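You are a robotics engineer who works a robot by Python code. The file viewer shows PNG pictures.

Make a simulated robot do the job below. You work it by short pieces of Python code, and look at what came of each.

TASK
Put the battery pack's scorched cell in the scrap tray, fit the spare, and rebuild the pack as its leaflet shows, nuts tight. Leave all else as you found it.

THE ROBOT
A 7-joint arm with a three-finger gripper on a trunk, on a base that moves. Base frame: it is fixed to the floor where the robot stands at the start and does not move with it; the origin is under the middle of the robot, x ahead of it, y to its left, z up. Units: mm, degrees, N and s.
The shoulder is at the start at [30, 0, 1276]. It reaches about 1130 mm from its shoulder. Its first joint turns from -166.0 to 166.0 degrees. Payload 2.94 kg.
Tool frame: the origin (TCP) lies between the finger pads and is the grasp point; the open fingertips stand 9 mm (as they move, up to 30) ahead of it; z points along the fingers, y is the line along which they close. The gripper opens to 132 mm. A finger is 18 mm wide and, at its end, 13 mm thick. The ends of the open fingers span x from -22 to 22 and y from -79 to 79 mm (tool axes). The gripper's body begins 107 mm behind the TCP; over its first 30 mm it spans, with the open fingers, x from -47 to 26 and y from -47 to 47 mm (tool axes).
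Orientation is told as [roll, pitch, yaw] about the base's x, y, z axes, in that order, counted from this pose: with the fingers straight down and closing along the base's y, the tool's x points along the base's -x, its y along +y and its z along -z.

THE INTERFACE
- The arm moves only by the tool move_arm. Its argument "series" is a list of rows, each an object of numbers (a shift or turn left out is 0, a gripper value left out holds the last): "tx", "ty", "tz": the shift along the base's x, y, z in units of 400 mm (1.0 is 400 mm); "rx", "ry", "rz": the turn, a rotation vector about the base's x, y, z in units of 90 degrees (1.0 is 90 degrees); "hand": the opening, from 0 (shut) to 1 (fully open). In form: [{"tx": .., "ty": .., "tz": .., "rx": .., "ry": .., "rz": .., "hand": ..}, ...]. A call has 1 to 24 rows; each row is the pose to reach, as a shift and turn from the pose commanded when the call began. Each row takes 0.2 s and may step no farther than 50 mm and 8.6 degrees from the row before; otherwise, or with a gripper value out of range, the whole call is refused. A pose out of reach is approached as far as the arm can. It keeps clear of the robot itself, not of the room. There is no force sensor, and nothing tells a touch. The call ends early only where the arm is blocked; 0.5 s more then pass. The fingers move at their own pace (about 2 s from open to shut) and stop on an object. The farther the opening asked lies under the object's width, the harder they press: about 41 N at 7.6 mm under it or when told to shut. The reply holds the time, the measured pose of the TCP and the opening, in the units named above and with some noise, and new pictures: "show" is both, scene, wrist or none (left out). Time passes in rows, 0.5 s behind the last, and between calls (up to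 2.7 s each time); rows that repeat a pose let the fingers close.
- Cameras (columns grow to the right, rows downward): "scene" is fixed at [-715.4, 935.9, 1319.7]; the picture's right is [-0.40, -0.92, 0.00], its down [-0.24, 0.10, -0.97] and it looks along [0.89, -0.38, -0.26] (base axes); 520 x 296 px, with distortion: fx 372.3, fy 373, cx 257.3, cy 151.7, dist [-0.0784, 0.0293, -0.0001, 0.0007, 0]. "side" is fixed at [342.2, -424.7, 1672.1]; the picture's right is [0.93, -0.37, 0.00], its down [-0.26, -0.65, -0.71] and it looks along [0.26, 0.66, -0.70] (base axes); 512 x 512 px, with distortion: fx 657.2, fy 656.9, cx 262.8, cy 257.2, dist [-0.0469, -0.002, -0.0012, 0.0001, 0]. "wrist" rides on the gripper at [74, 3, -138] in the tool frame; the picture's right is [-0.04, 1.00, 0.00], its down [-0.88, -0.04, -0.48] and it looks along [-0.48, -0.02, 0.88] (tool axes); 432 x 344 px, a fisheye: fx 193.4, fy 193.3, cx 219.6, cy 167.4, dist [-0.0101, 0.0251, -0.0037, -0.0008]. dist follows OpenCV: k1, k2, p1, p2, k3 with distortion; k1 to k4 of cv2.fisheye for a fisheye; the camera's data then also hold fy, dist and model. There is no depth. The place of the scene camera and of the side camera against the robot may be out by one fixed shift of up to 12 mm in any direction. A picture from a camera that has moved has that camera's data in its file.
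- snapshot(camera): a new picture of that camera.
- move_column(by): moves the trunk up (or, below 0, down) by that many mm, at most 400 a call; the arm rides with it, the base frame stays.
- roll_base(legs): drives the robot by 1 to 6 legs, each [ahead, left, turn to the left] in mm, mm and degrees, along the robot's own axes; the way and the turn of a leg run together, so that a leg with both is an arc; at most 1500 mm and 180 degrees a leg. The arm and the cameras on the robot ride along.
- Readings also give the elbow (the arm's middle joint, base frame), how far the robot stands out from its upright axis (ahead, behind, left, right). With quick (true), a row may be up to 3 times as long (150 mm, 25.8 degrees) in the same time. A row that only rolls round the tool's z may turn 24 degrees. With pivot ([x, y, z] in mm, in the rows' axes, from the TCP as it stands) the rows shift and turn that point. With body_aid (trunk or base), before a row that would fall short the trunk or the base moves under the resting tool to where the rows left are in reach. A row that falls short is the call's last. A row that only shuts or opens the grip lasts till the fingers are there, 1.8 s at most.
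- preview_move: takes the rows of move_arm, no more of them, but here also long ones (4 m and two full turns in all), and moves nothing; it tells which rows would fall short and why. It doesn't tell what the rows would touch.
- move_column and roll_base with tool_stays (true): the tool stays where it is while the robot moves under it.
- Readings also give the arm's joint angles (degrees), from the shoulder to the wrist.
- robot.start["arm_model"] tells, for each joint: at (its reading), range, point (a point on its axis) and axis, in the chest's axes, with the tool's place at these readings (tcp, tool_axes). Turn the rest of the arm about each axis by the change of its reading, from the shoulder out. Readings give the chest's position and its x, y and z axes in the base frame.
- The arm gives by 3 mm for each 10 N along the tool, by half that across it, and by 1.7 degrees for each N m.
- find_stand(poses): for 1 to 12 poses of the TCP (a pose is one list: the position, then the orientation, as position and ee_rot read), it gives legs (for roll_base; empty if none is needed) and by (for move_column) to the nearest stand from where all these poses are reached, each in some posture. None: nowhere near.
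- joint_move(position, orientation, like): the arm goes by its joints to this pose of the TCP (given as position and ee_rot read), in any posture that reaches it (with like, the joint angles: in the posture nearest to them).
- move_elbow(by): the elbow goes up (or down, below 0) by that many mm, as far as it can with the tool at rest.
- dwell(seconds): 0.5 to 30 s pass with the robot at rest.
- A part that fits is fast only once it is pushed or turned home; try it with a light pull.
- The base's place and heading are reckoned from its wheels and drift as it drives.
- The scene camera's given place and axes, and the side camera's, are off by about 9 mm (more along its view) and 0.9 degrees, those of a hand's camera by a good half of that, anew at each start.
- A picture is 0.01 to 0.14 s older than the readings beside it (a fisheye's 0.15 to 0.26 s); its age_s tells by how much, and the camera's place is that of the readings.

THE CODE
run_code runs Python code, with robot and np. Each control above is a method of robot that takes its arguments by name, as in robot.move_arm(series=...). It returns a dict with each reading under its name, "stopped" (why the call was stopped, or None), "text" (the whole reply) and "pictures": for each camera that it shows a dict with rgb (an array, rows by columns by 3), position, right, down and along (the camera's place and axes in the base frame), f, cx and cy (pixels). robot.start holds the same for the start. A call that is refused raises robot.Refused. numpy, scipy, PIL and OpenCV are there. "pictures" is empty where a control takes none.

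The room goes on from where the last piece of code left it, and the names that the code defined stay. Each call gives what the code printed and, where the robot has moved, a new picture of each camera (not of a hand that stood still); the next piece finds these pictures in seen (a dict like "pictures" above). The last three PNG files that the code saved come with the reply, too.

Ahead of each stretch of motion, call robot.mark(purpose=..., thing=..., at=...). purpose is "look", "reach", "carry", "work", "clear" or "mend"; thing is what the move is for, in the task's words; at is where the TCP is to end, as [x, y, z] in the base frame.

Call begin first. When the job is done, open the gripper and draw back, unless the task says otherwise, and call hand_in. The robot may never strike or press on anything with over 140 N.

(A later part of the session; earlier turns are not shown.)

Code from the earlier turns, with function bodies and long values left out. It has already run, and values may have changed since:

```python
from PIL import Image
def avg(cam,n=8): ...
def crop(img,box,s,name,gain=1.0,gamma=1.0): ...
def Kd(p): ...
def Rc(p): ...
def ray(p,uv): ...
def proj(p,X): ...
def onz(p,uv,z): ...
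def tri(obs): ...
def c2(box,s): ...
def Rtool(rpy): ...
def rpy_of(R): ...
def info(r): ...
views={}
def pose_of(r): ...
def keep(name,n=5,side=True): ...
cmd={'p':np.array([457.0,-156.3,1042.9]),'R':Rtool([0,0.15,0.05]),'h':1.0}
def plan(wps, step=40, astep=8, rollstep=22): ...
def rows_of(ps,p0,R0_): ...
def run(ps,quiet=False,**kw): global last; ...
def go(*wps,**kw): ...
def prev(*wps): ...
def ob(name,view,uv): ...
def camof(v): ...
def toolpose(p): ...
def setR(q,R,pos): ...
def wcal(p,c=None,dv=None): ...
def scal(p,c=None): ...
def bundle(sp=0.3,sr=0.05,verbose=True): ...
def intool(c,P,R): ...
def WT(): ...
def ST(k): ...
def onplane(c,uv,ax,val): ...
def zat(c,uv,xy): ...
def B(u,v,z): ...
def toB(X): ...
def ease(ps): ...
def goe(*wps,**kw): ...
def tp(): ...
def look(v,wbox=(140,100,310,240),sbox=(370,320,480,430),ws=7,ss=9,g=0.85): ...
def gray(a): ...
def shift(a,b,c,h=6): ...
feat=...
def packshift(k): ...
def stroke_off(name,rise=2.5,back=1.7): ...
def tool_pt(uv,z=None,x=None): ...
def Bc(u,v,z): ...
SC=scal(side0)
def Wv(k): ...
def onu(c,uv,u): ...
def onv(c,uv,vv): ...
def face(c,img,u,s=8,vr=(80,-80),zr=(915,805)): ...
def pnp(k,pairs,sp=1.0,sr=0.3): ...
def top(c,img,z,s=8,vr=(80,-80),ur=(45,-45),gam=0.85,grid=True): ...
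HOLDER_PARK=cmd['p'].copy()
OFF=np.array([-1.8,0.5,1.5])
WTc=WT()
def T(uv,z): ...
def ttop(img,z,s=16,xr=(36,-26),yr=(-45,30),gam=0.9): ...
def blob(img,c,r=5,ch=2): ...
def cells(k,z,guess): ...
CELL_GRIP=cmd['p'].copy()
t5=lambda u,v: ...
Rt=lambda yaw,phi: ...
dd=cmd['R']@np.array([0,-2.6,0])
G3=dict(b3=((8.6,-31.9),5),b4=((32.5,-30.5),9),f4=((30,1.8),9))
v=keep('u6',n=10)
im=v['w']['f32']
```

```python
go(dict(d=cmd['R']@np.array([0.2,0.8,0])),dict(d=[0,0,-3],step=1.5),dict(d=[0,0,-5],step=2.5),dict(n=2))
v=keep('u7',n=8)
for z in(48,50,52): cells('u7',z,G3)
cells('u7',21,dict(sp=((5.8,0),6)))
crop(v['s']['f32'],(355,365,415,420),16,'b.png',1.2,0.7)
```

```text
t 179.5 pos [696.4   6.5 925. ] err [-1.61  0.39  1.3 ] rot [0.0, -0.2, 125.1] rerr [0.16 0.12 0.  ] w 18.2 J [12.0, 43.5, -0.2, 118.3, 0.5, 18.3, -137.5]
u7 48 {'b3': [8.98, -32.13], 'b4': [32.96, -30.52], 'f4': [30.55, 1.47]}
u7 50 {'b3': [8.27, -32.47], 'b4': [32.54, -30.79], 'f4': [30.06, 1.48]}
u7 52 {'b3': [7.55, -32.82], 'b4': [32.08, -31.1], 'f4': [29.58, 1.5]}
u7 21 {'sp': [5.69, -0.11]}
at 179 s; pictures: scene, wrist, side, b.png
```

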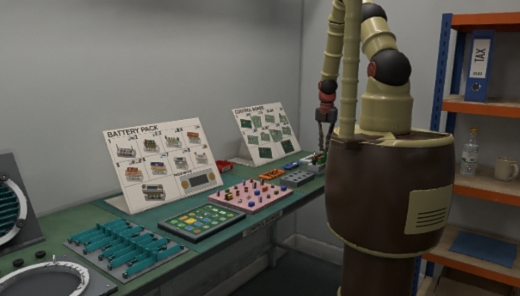

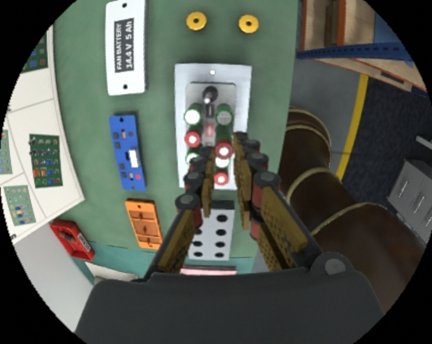

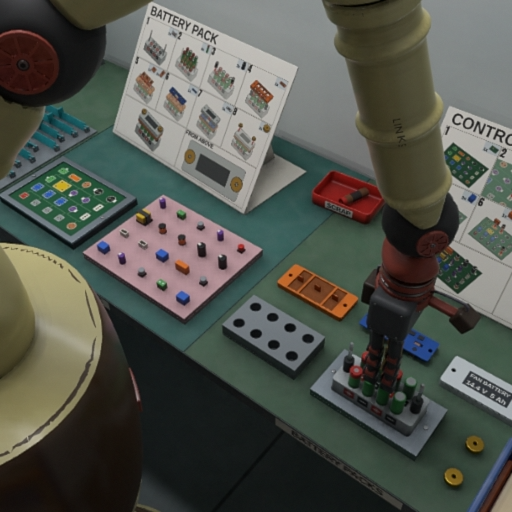

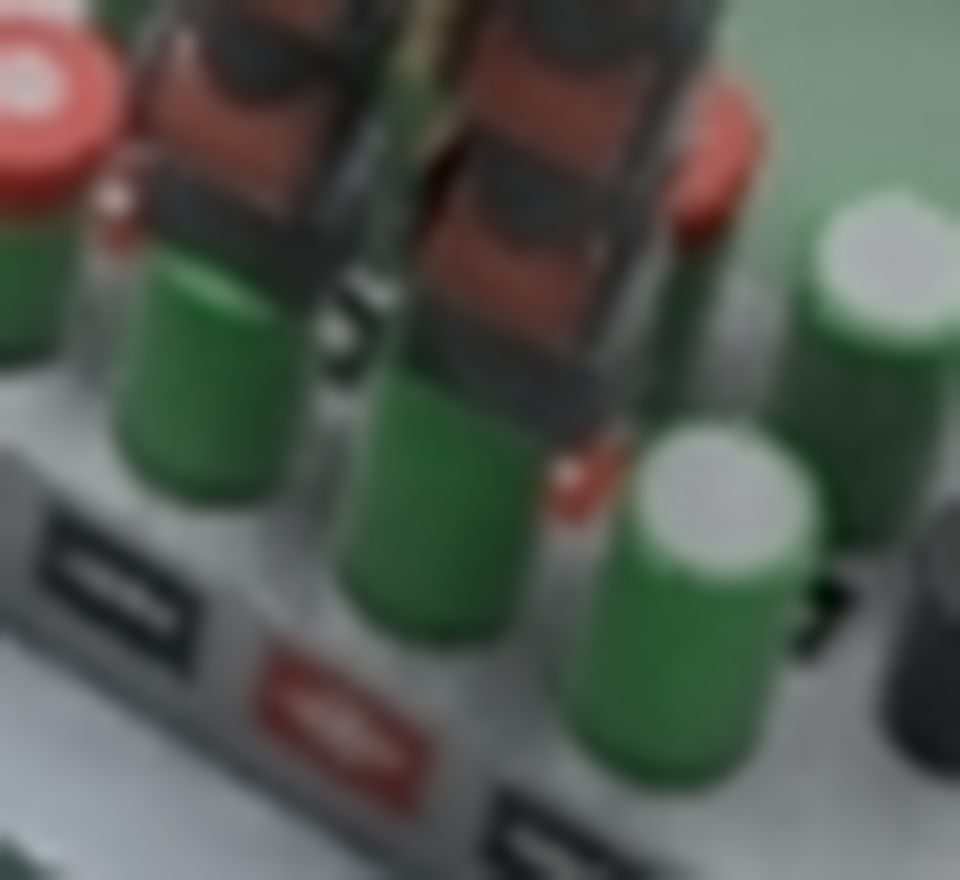

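```python
robot.mark(purpose='work',thing='spare cell',at=list(CELL_GRIP+OFF))
goe(dict(d=[0,0,-16],step=5))
v=keep('u8',n=8);o=cells('u8',32.7,dict(b3=((8.6,-32.3),6),b4=((32.5,-30.5),10),sp=((1,0),6)))
if o['b3'][1]<-31.9:
    goe(dict(p=[cmd['p'][0],cmd['p'][1],CELL_GRIP[2]-1.0],step=3))
    v=keep('u9',n=8)
    for z in(20,21,22): cells('u9',z,dict(b3=((8.6,-32.3),6),b4=((32.5,-30.5),10),sp=((5.8,0),6),f1=((-42,-4),5)))
look(v,wbox=(160,80,290,220),ws=8,sbox=(330,330,440,430),ss=9,g=1)
```

```text
t 180.7 pos [696.1   6.5 909.7] err [-1.91  0.39  2.  ] rot [0.0, -0.3, 125.1] rerr [0.25 0.17 0.  ] w 18.2 J [12.1, 45.0, 0.5, 117.4, 0.8, 17.0, -137.8]
u8 32.7 {'b3': [8.35, -32.02], 'b4': [32.35, -30.79], 'sp': [0.58, -0.12]}
t 182.2 pos [697.9   6.2 897.1] err [-0.11  0.09  2.6 ] rot [0.0, -0.3, 125.1] rerr [0.25 0.17 0.  ] w 18.2 J [12.1, 46.3, 1.0, 116.6, 0.9, 16.0, -138.0]
u9 20 {'b3': [8.77, -31.34], 'b4': [32.81, -29.42], 'sp': [6.13, -0.07], 'f1': [-41.5, -3.85]}
u9 21 {'b3': [8.35, -31.54], 'b4': [32.54, -29.6], 'sp': [5.69, -0.07], 'f1': [-42.24, -3.87]}
u9 22 {'b3': [7.93, -31.74], 'b4': [32.27, -29.76], 'sp': [5.25, -0.07], 'f1': [-42.97, -3.9]}
at 182 s; pictures: scene, wrist, side, a.png, b.png
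```

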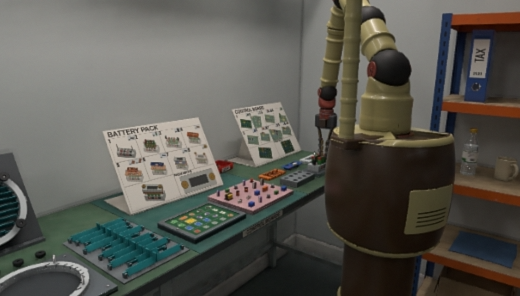

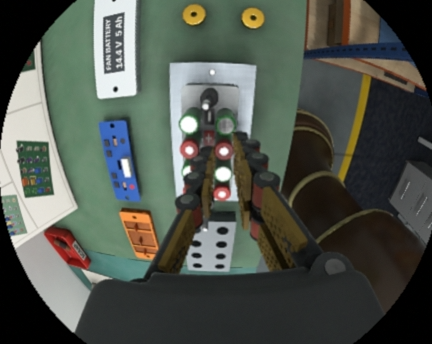

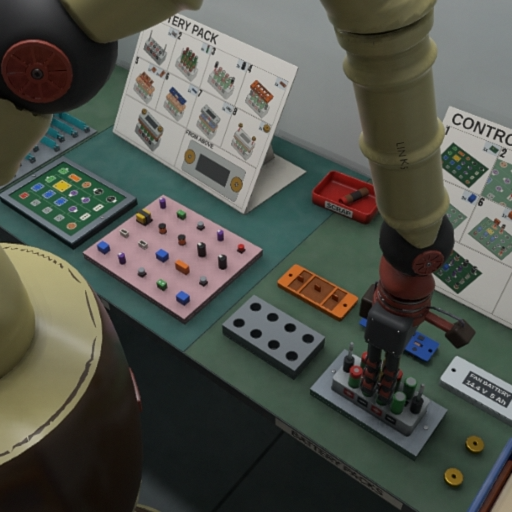

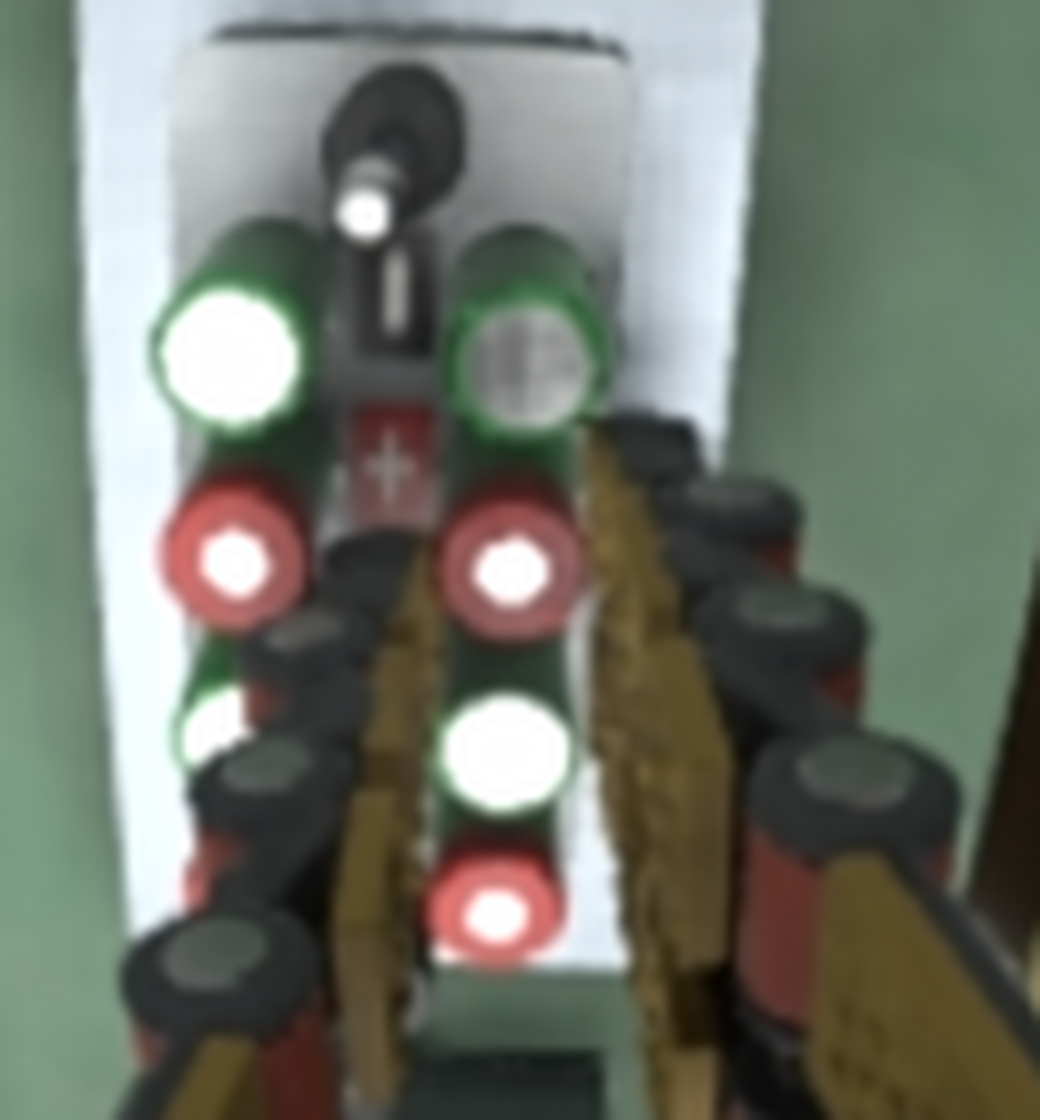

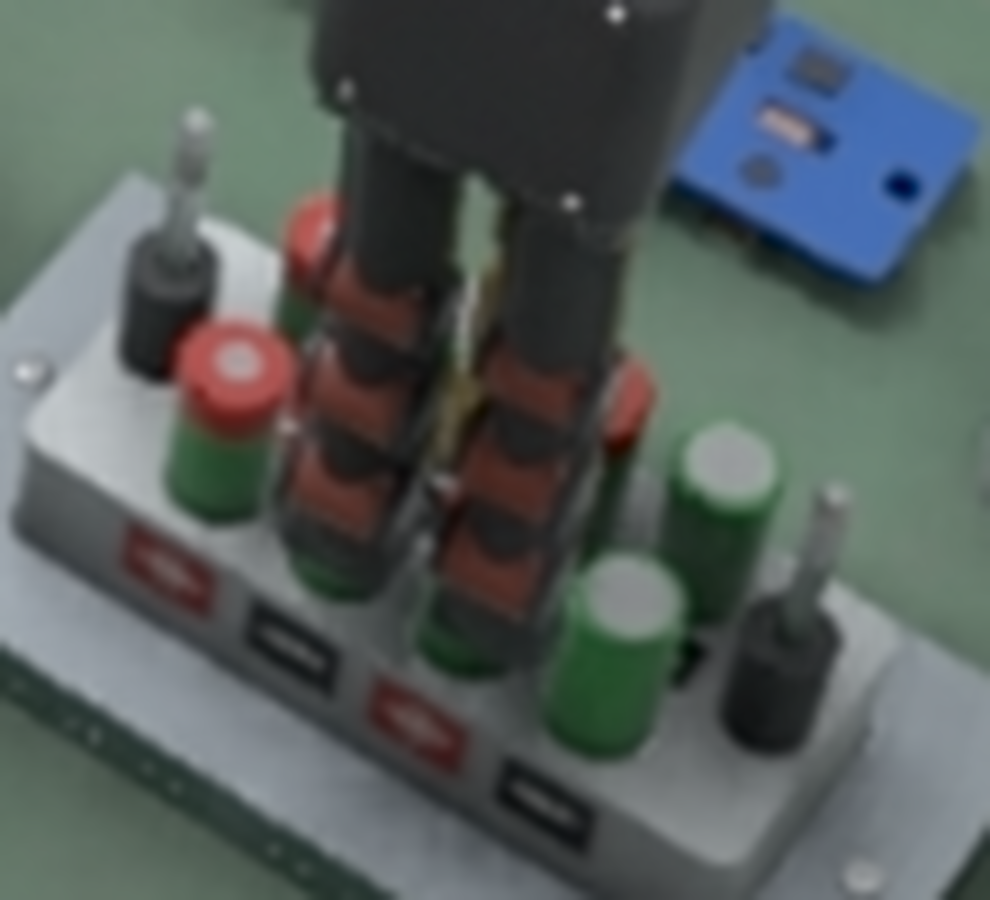

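```python
yv=cmd['R'][:,1].copy()
go(dict(d=[0,0,-2.0]),dict(d=yv*1.0+[0,0,1.0]),dict(d=yv*1.4,w=21.5),dict(d=yv*0.4),dict(n=1))
v=keep('u10',n=6);cells('u10',21,dict(b3=((8.6,-33.3),6),b4=((32.5,-31.5),10),sp=((5.8,-1),6),f1=((-42,-6),5)))
robot.mark(purpose='clear',thing='spare cell',at=list(CELL_GRIP+[0,0,40]))
goe(dict(d=[0,0,12],step=4),dict(d=[0,0,14],step=14))
v=keep('u11',n=8)
for z in(45,46,47):cells('u11',z,dict(b3=((8.6,-33.9),5.5),b4=((32.5,-32.5),9.5),sp=((5.8,-2),5.5),f1=((-42,-6),4.5),f2=((-18,-4),8.5)))
look(v,wbox=(160,80,290,220),ws=8,sbox=(330,330,440,430),ss=9,g=1)
```

```text
t 183.3 pos [694.7   3.  894.9] err [-1.02 -1.5   1.4 ] rot [-0.1, -0.3, 125.0] rerr [ 0.3   0.09 -0.1 ] w 21.8 J [12.4, 46.3, 1.3, 116.8, 1.1, 15.5, -138.4]
u10 21 {'b3': [5.96, -35.2], 'b4': [30.48, -33.19], 'sp': [3.87, -1.7], 'f1': [-45.22, -7.08]}
t 184.8 pos [694.2   6.3 920.5] err [-1.52  1.8   1.  ] rot [0.0, -0.2, 125.1] rerr [0.16 0.12 0.  ] w 21.7 J [12.3, 43.3, 0.7, 118.0, 0.8, 17.8, -138.0]
u11 45 {'b3': [7.54, -35.37], 'b4': [31.77, -34.07], 'sp': [4.7, -3.45], 'f1': [-43.26, -7.52], 'f2': [-19.13, -5.04]}
u11 46 {'b3': [7.17, -35.56], 'b4': [31.5, -34.25], 'sp': [4.32, -3.47], 'f1': [-43.9, -7.57], 'f2': [-19.65, -5.07]}
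u11 47 {'b3': [6.8, -35.76], 'b4': [31.29, -34.46], 'sp': [3.93, -3.49], 'f1': [-44.55, -7.61], 'f2': [-20.16, -5.1]}
at 185 s; pictures: scene, wrist, side, a.png, b.png
```

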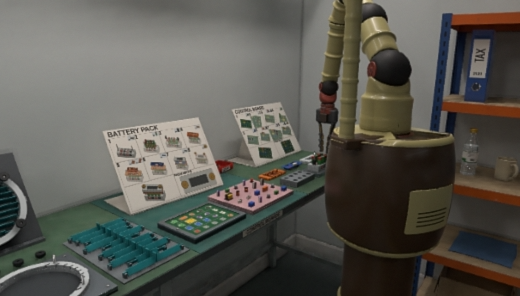

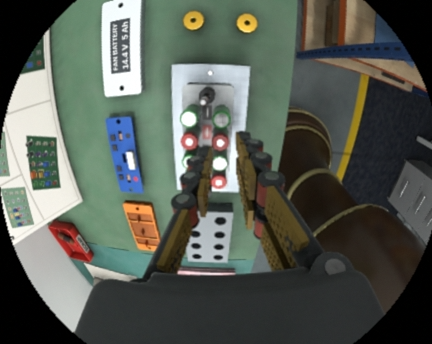

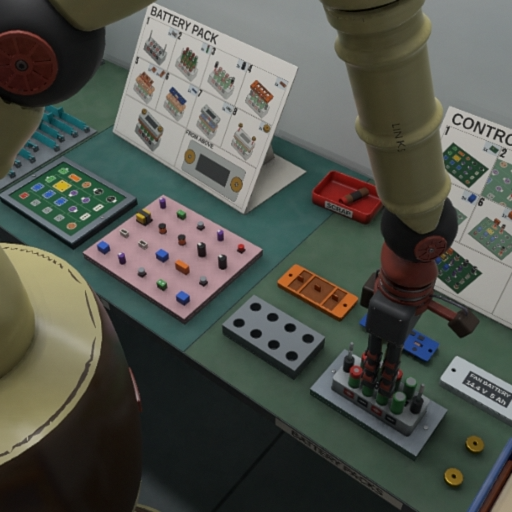

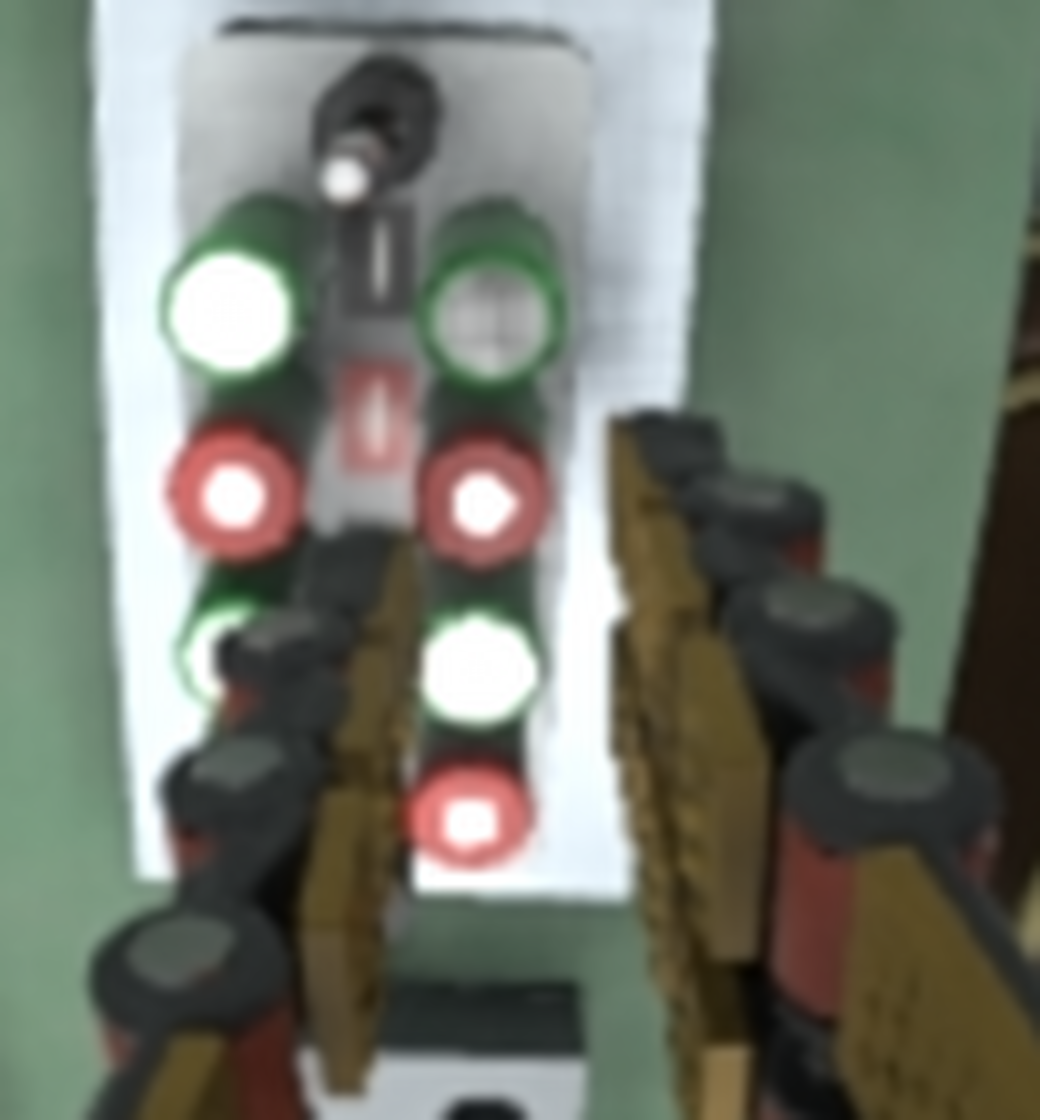

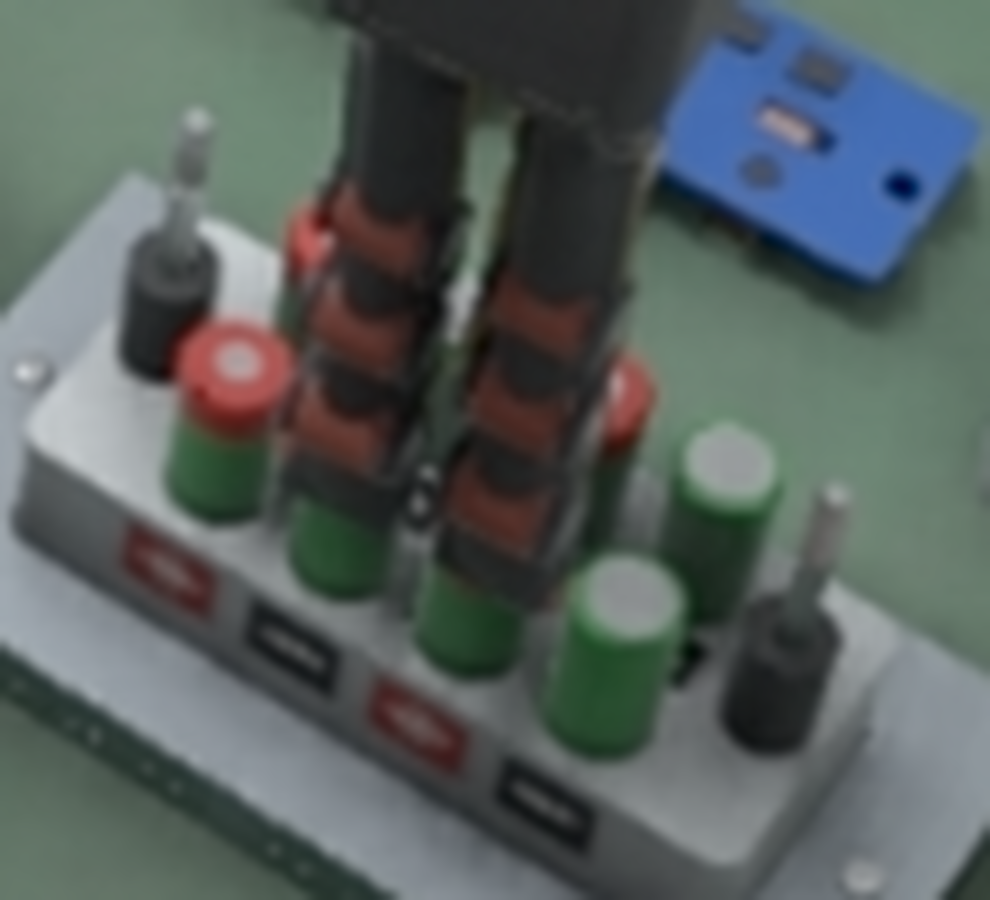

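```python
robot.mark(purpose='reach',thing='holder with bus bars',at=list(HOLDER_PARK+OFF))
run(ease(plan([dict(d=[0,0,30],step=30),dict(p=Bc(20,40,968),dyaw=-55,astep=20,w=70),dict(p=Bc(115,175,945),dyaw=-95,astep=20),dict(p=HOLDER_PARK+[0,0,55],dyaw=-35,astep=18),dict(p=HOLDER_PARK+[0,0,24],step=16)])),quick=True)
v=keep('k0',n=8);look(v,wbox=(150,50,300,230),ws=6,sbox=(320,330,450,440),ss=9,g=1)
```

```text
t 188.6 pos [719.3 258.6 854.4] err [-0.97  0.62  1.2 ] rot [0.2, -0.1, -60.0] rerr [ 0.01 -0.22 -0.1 ] w 70.4 J [-15.7, 49.6, 7.3, 106.6, -0.3, 16.1, 76.0]
at 189 s; pictures: scene, wrist, side, a.png, b.png
```

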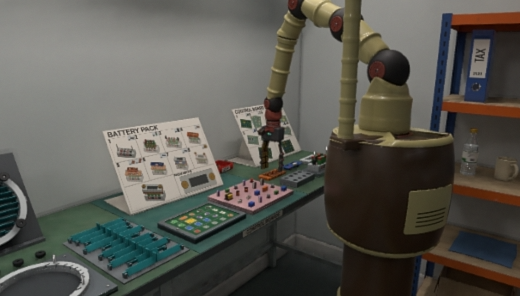

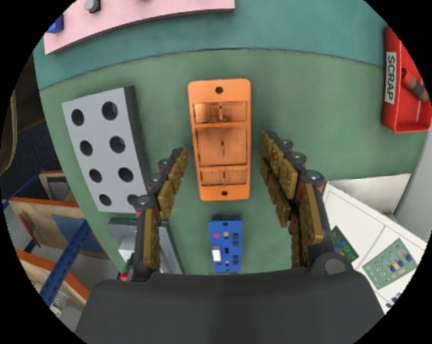

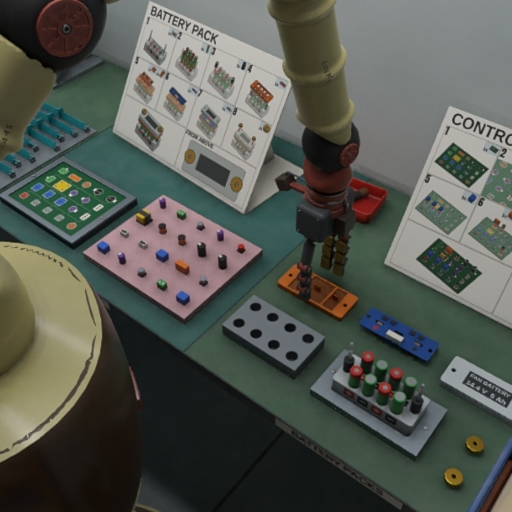

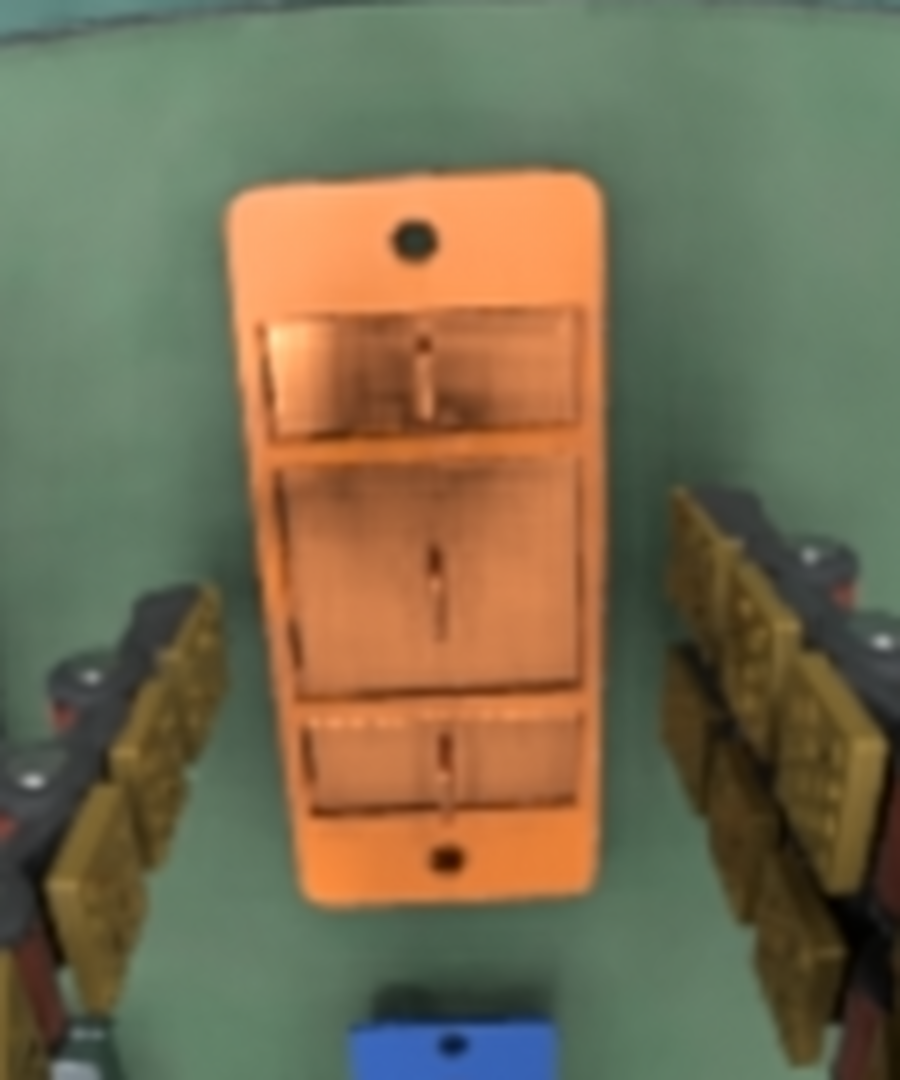

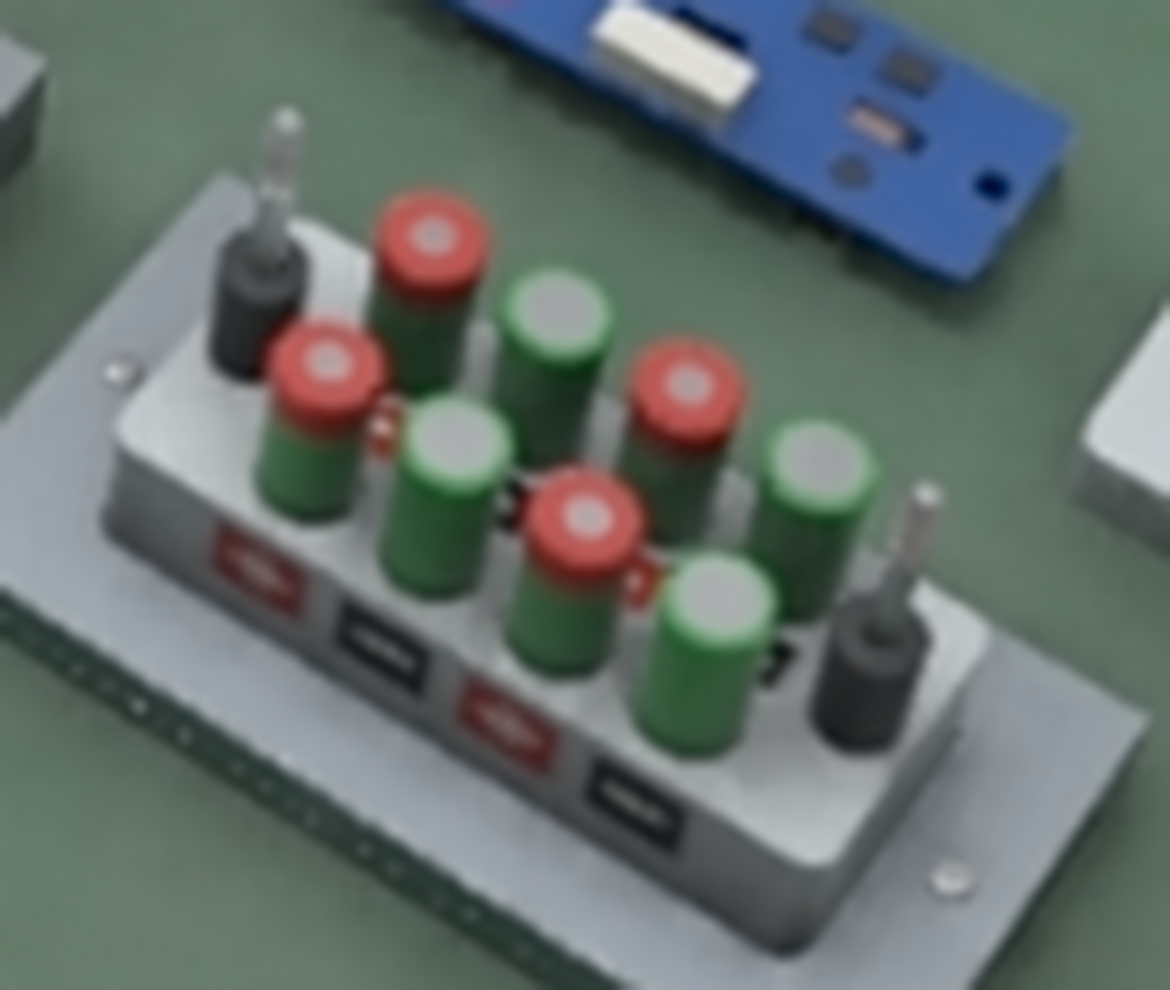

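```python
hw=c2((150,50),6)
def dark(img,c,r): return blob(255-img.mean(2,keepdims=True),c,r,0)
def holes(k,z,g=((58,0),(-58,0)),r=(6,4.5)):
    im=views[k]['w']['f32'];o=[T(dark(im,proj(WTc,[a,b,z]),rr),z) for (a,b),rr in zip(g,r)]
    print(k,z,o,'len',np.linalg.norm(o[0]-o[1]).round(2),'mid',(o[0]+o[1])/2,'ang',np.degrees(np.arctan2((o[0]-o[1])[1],(o[0]-o[1])[0])).round(2));return o
holes('h5',20.5);o=holes('k0',42.5,g=((58,-2),(-58,-2)))
m=(o[0]+o[1])/2
goe(dict(d=cmd['R']@np.array([m[0],m[1],0])+[0,0,-8]),dict(d=[0,0,-14.2],step=8))
go(dict(w=48),dict(n=1))
v=keep('k1',n=8);holes('k1',20.5)
robot.mark(purpose='carry',thing='holder with bus bars',at=list(B(0,0,900)))
Pg=cmd['p'].copy()
goe(dict(p=Pg+[0,0,20],step=10),dict(p=Bc(125,190,915),step=32),dict(p=Bc(100,150,948),step=32),dict(p=Bc(15,20,952),step=38),dict(p=Bc(0.2,-0.8,948),step=15),dict(p=Bc(0.2,-0.8,941)))
v=keep('k2',n=8);look(v,wbox=(150,50,300,230),ws=6,sbox=(320,310,450,440),ss=8,g=1)
```

```text
h5 20.5 [array([58.42, -0.33]), array([-56.74,   0.16])] len 115.17 mid [ 0.84 -0.09] ang -0.25
k0 42.5 [array([58.61, -2.05]), array([-56.55,  -1.41])] len 115.17 mid [ 1.03 -1.73] ang -0.32
t 189.8 pos [717.5 258.3 832.3] err [-0.76  0.29  1.3 ] rot [0.2, -0.1, -60.0] rerr [ 0.01 -0.22 -0.1 ] w 70.4 J [-15.6, 51.6, 8.2, 105.4, -0.3, 14.4, 76.0]
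t 191.2 pos [716.  258.  832.9] err [-2.26 -0.01  1.9 ] rot [0.1, -0.2, -60.0] rerr [-0.12 -0.19 -0.1 ] w 57.6 J [-15.7, 51.7, 8.2, 105.3, -0.8, 14.5, 76.5]
k1 20.5 [array([58.98, -0.02]), array([-56.26,  -0.07])] len 115.25 mid [ 1.36 -0.05] ang 0.03
t 195.2 pos [708.2  20.7 939.2] err [-0.58  1.34 -0.3 ] rot [0.1, -0.1, -60.0] rerr [-0.04 -0.14 -0.1 ] w 57.6 J [10.3, 37.2, 9.0, 112.4, -0.1, 21.0, 49.9]
at 195 s; pictures: scene, wrist, side, a.png, b.png
```

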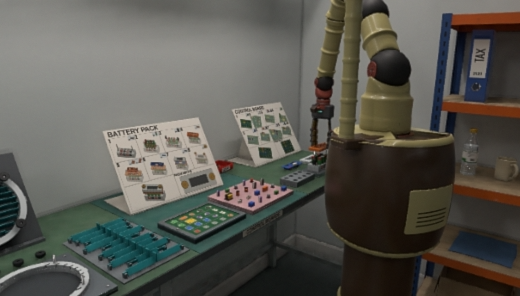

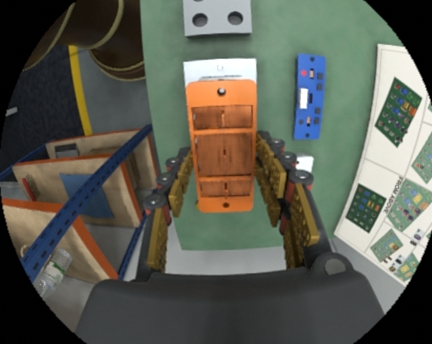

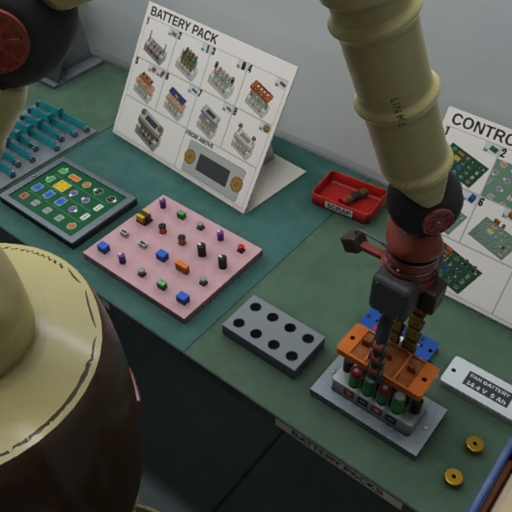

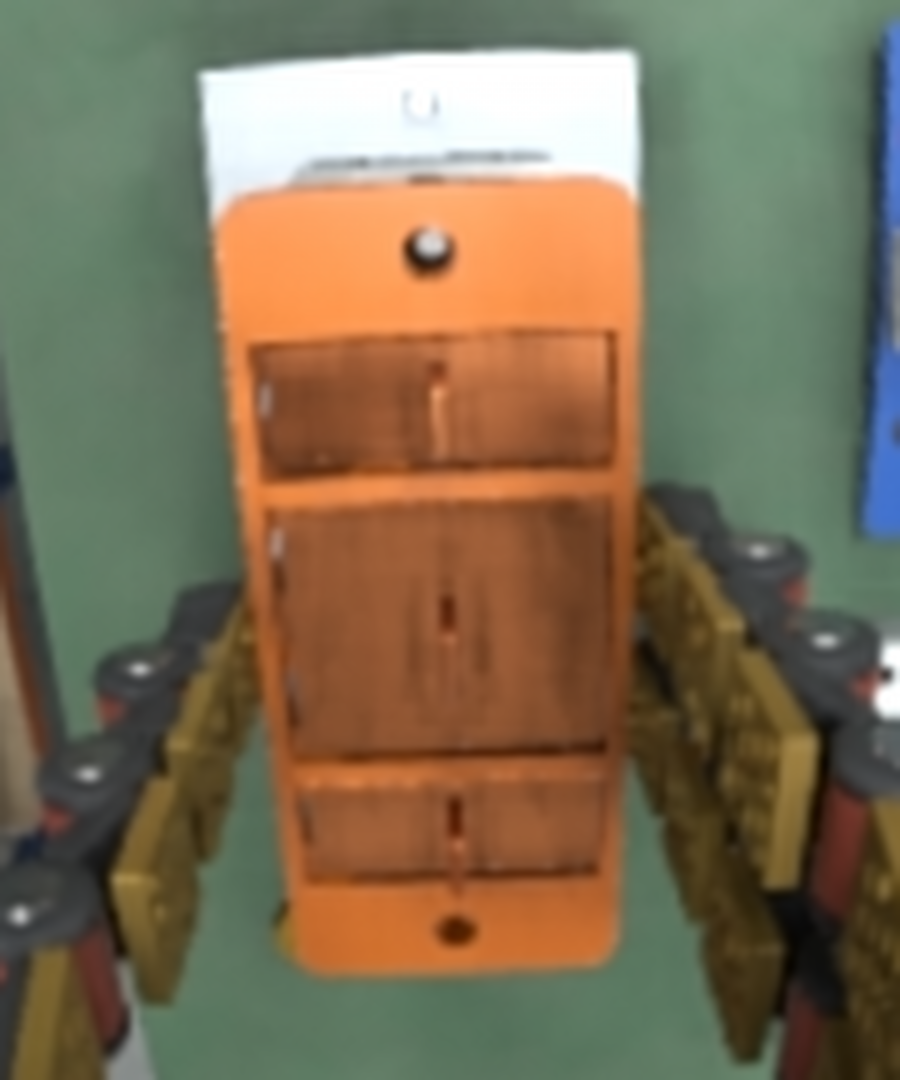

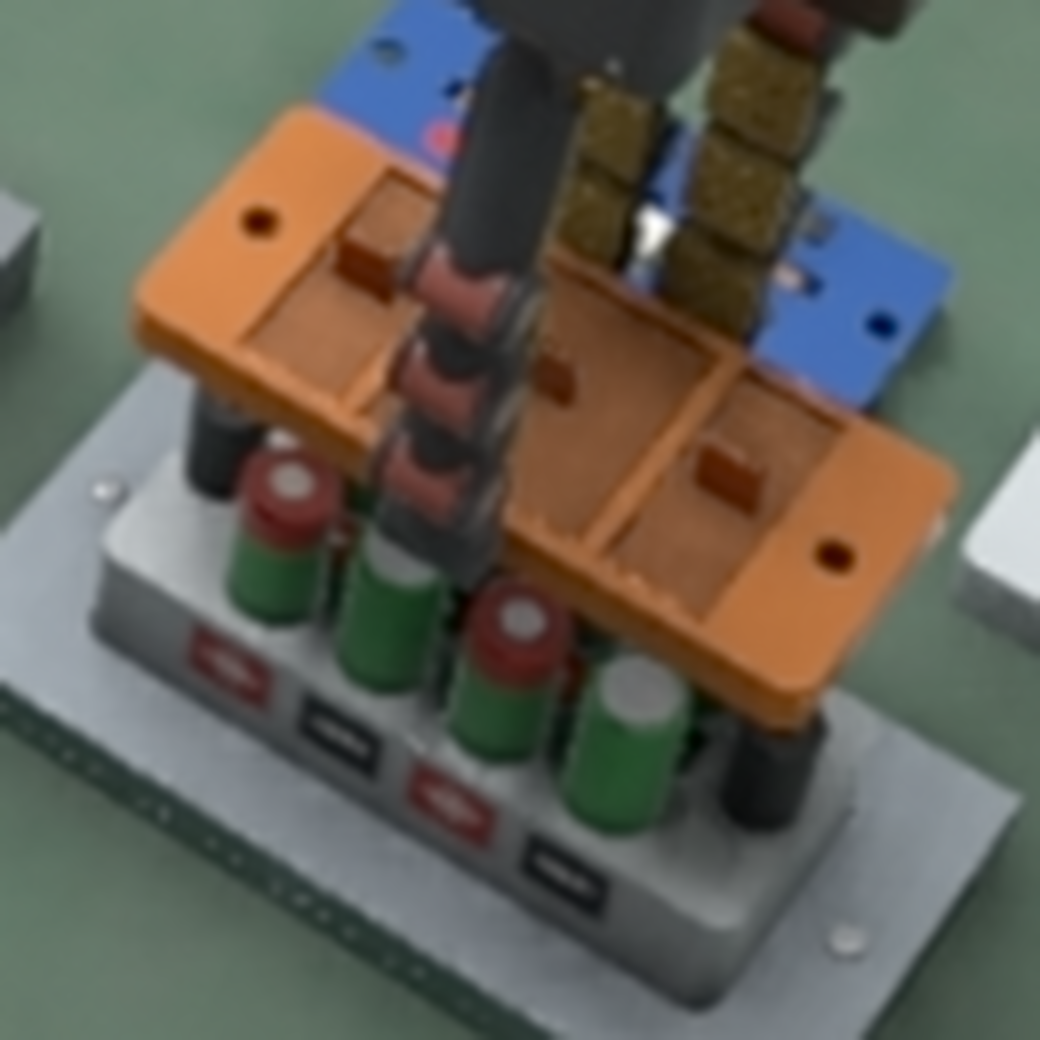

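```python
goe(dict(d=[0,0,-8],step=2.7),dict(d=[0,0,-22],step=6))
v=keep('k3',n=8);look(v,wbox=(150,50,300,230),ws=6,sbox=(320,310,450,440),ss=8,g=1)
```

```text
t 197.0 pos [706.8  21.2 911.5] err [-1.98  1.84  2.  ] rot [0.1, -0.2, -60.0] rerr [-0.12 -0.19 -0.1 ] w 57.6 J [10.2, 39.9, 10.3, 111.0, -0.3, 18.4, 50.1]
at 197 s; pictures: scene, wrist, side, a.png, b.png
```

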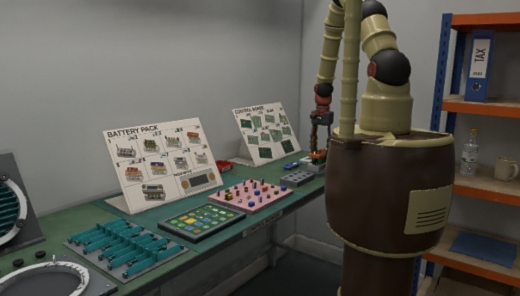

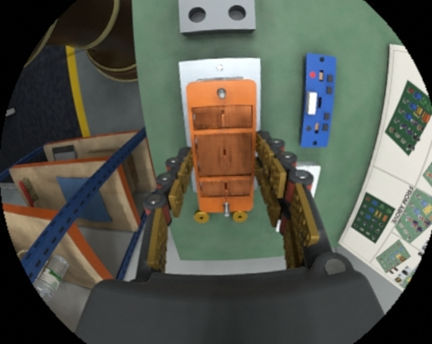

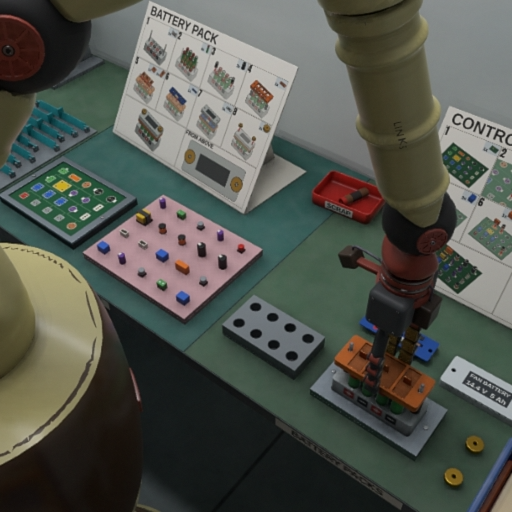

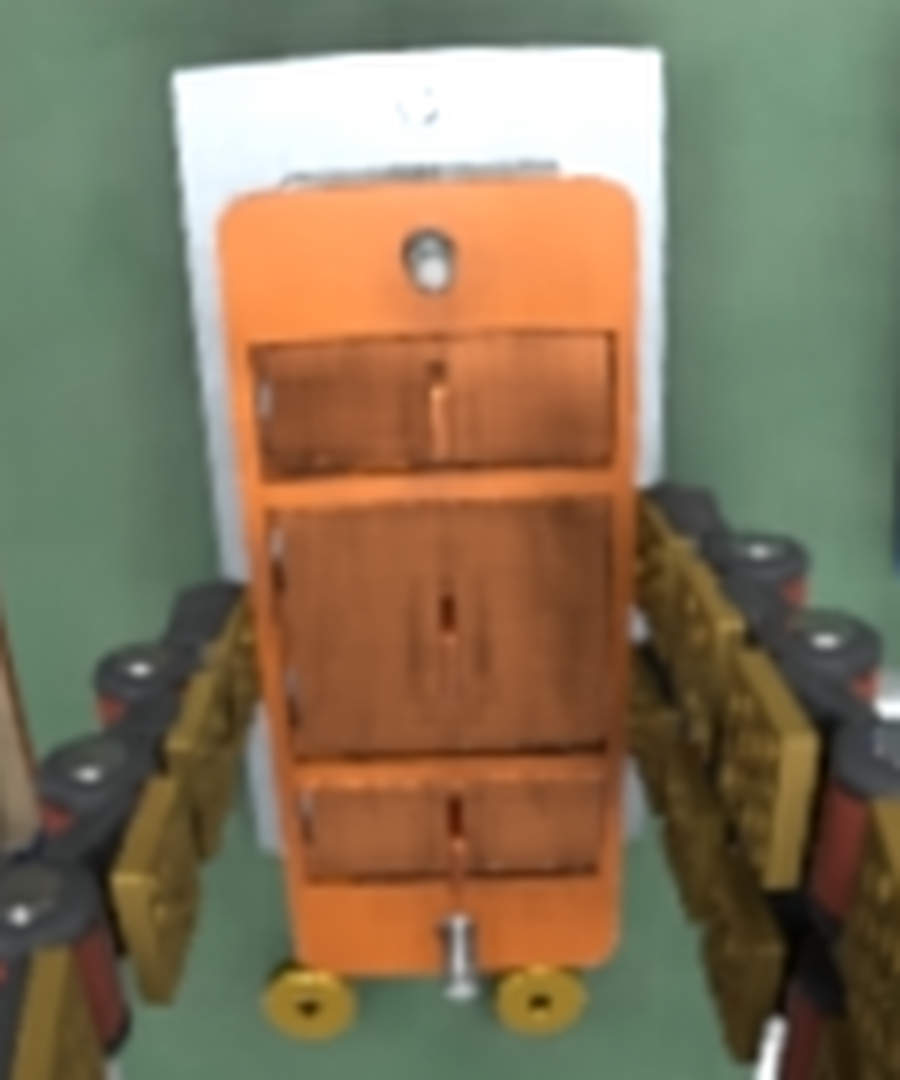

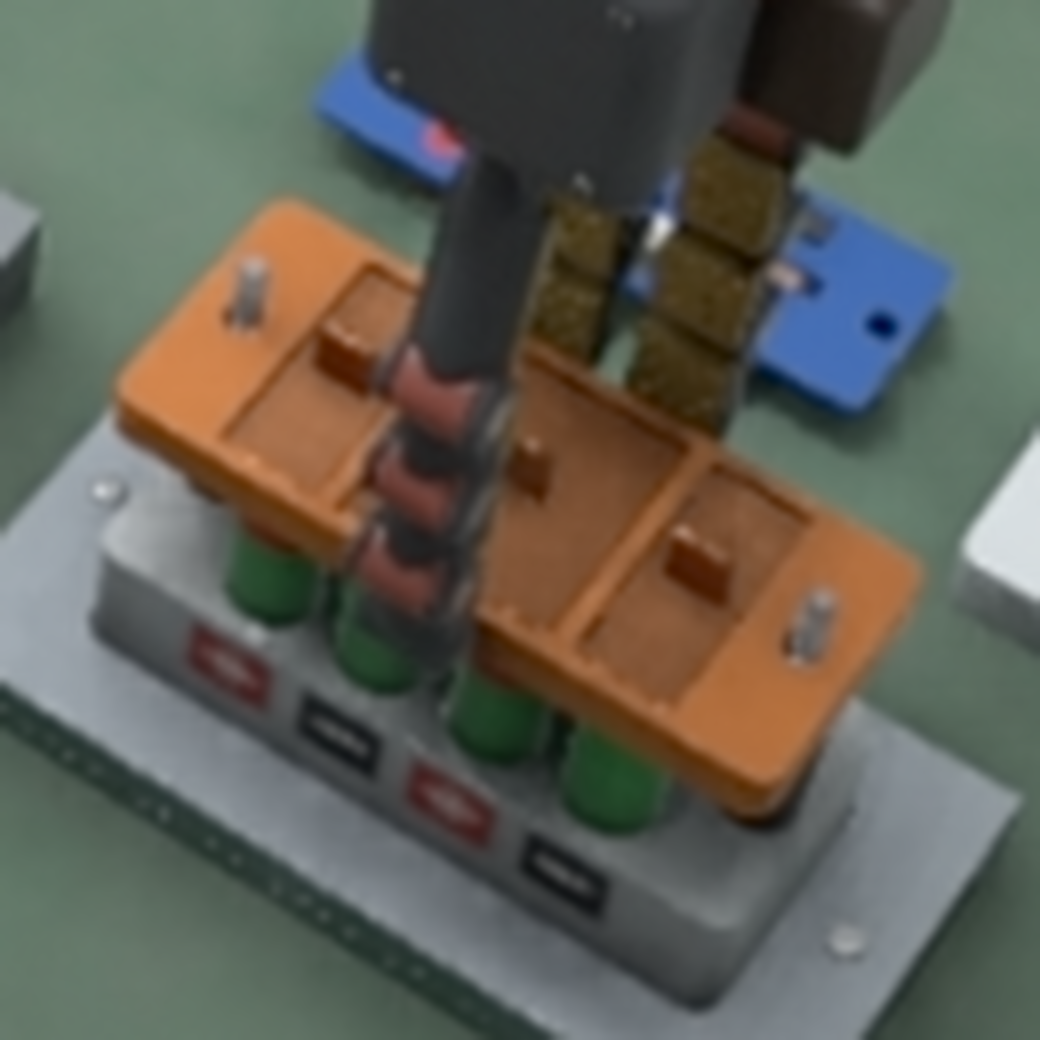

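```python
robot.mark(purpose='work',thing='holder with bus bars',at=list(B(0,0,900)))
goe(dict(d=cmd['R']@np.array([-0.7,0.5,0])+[0,0,-2]),dict(d=[0,0,-10.5],step=2.5))
v=keep('k4',n=8);look(v,wbox=(150,50,300,230),ws=6,sbox=(320,310,450,440),ss=8,g=1)
crop(views['h2']['s']['f32'],(320,310,450,440),8,'c.png',1.15,0.75)
for c in [(340,362),(420,405),(400,388),(355,365)]: print(np.round(shift(views['h2']['s']['f32'],v['s']['f32'],c,7),2))
print({n:np.round(shift(views['h2']['s']['f32'],v['s']['f32'],feat[n]).astype(float),2).tolist() for n in['mk1','mk3','mk4']})
```

```text
t 198.7 pos [708.4  19.6 900.3] err [-1.16  0.59  3.3 ] rot [0.1, -0.2, -60.0] rerr [-0.12 -0.19 -0.1 ] w 57.6 J [10.2, 41.2, 10.8, 110.1, -0.3, 17.6, 50.1]
[ 0.71 -0.95]
[ 0.28 -0.84]
[ 0.33 -0.7 ]
[ 0.66 -0.85]
{'mk1': [0.09, -0.6], 'mk3': [-0.02, -0.51], 'mk4': [-0.14, -0.6]}
at 199 s; pictures: scene, wrist, side, a.png, b.png, c.png
```

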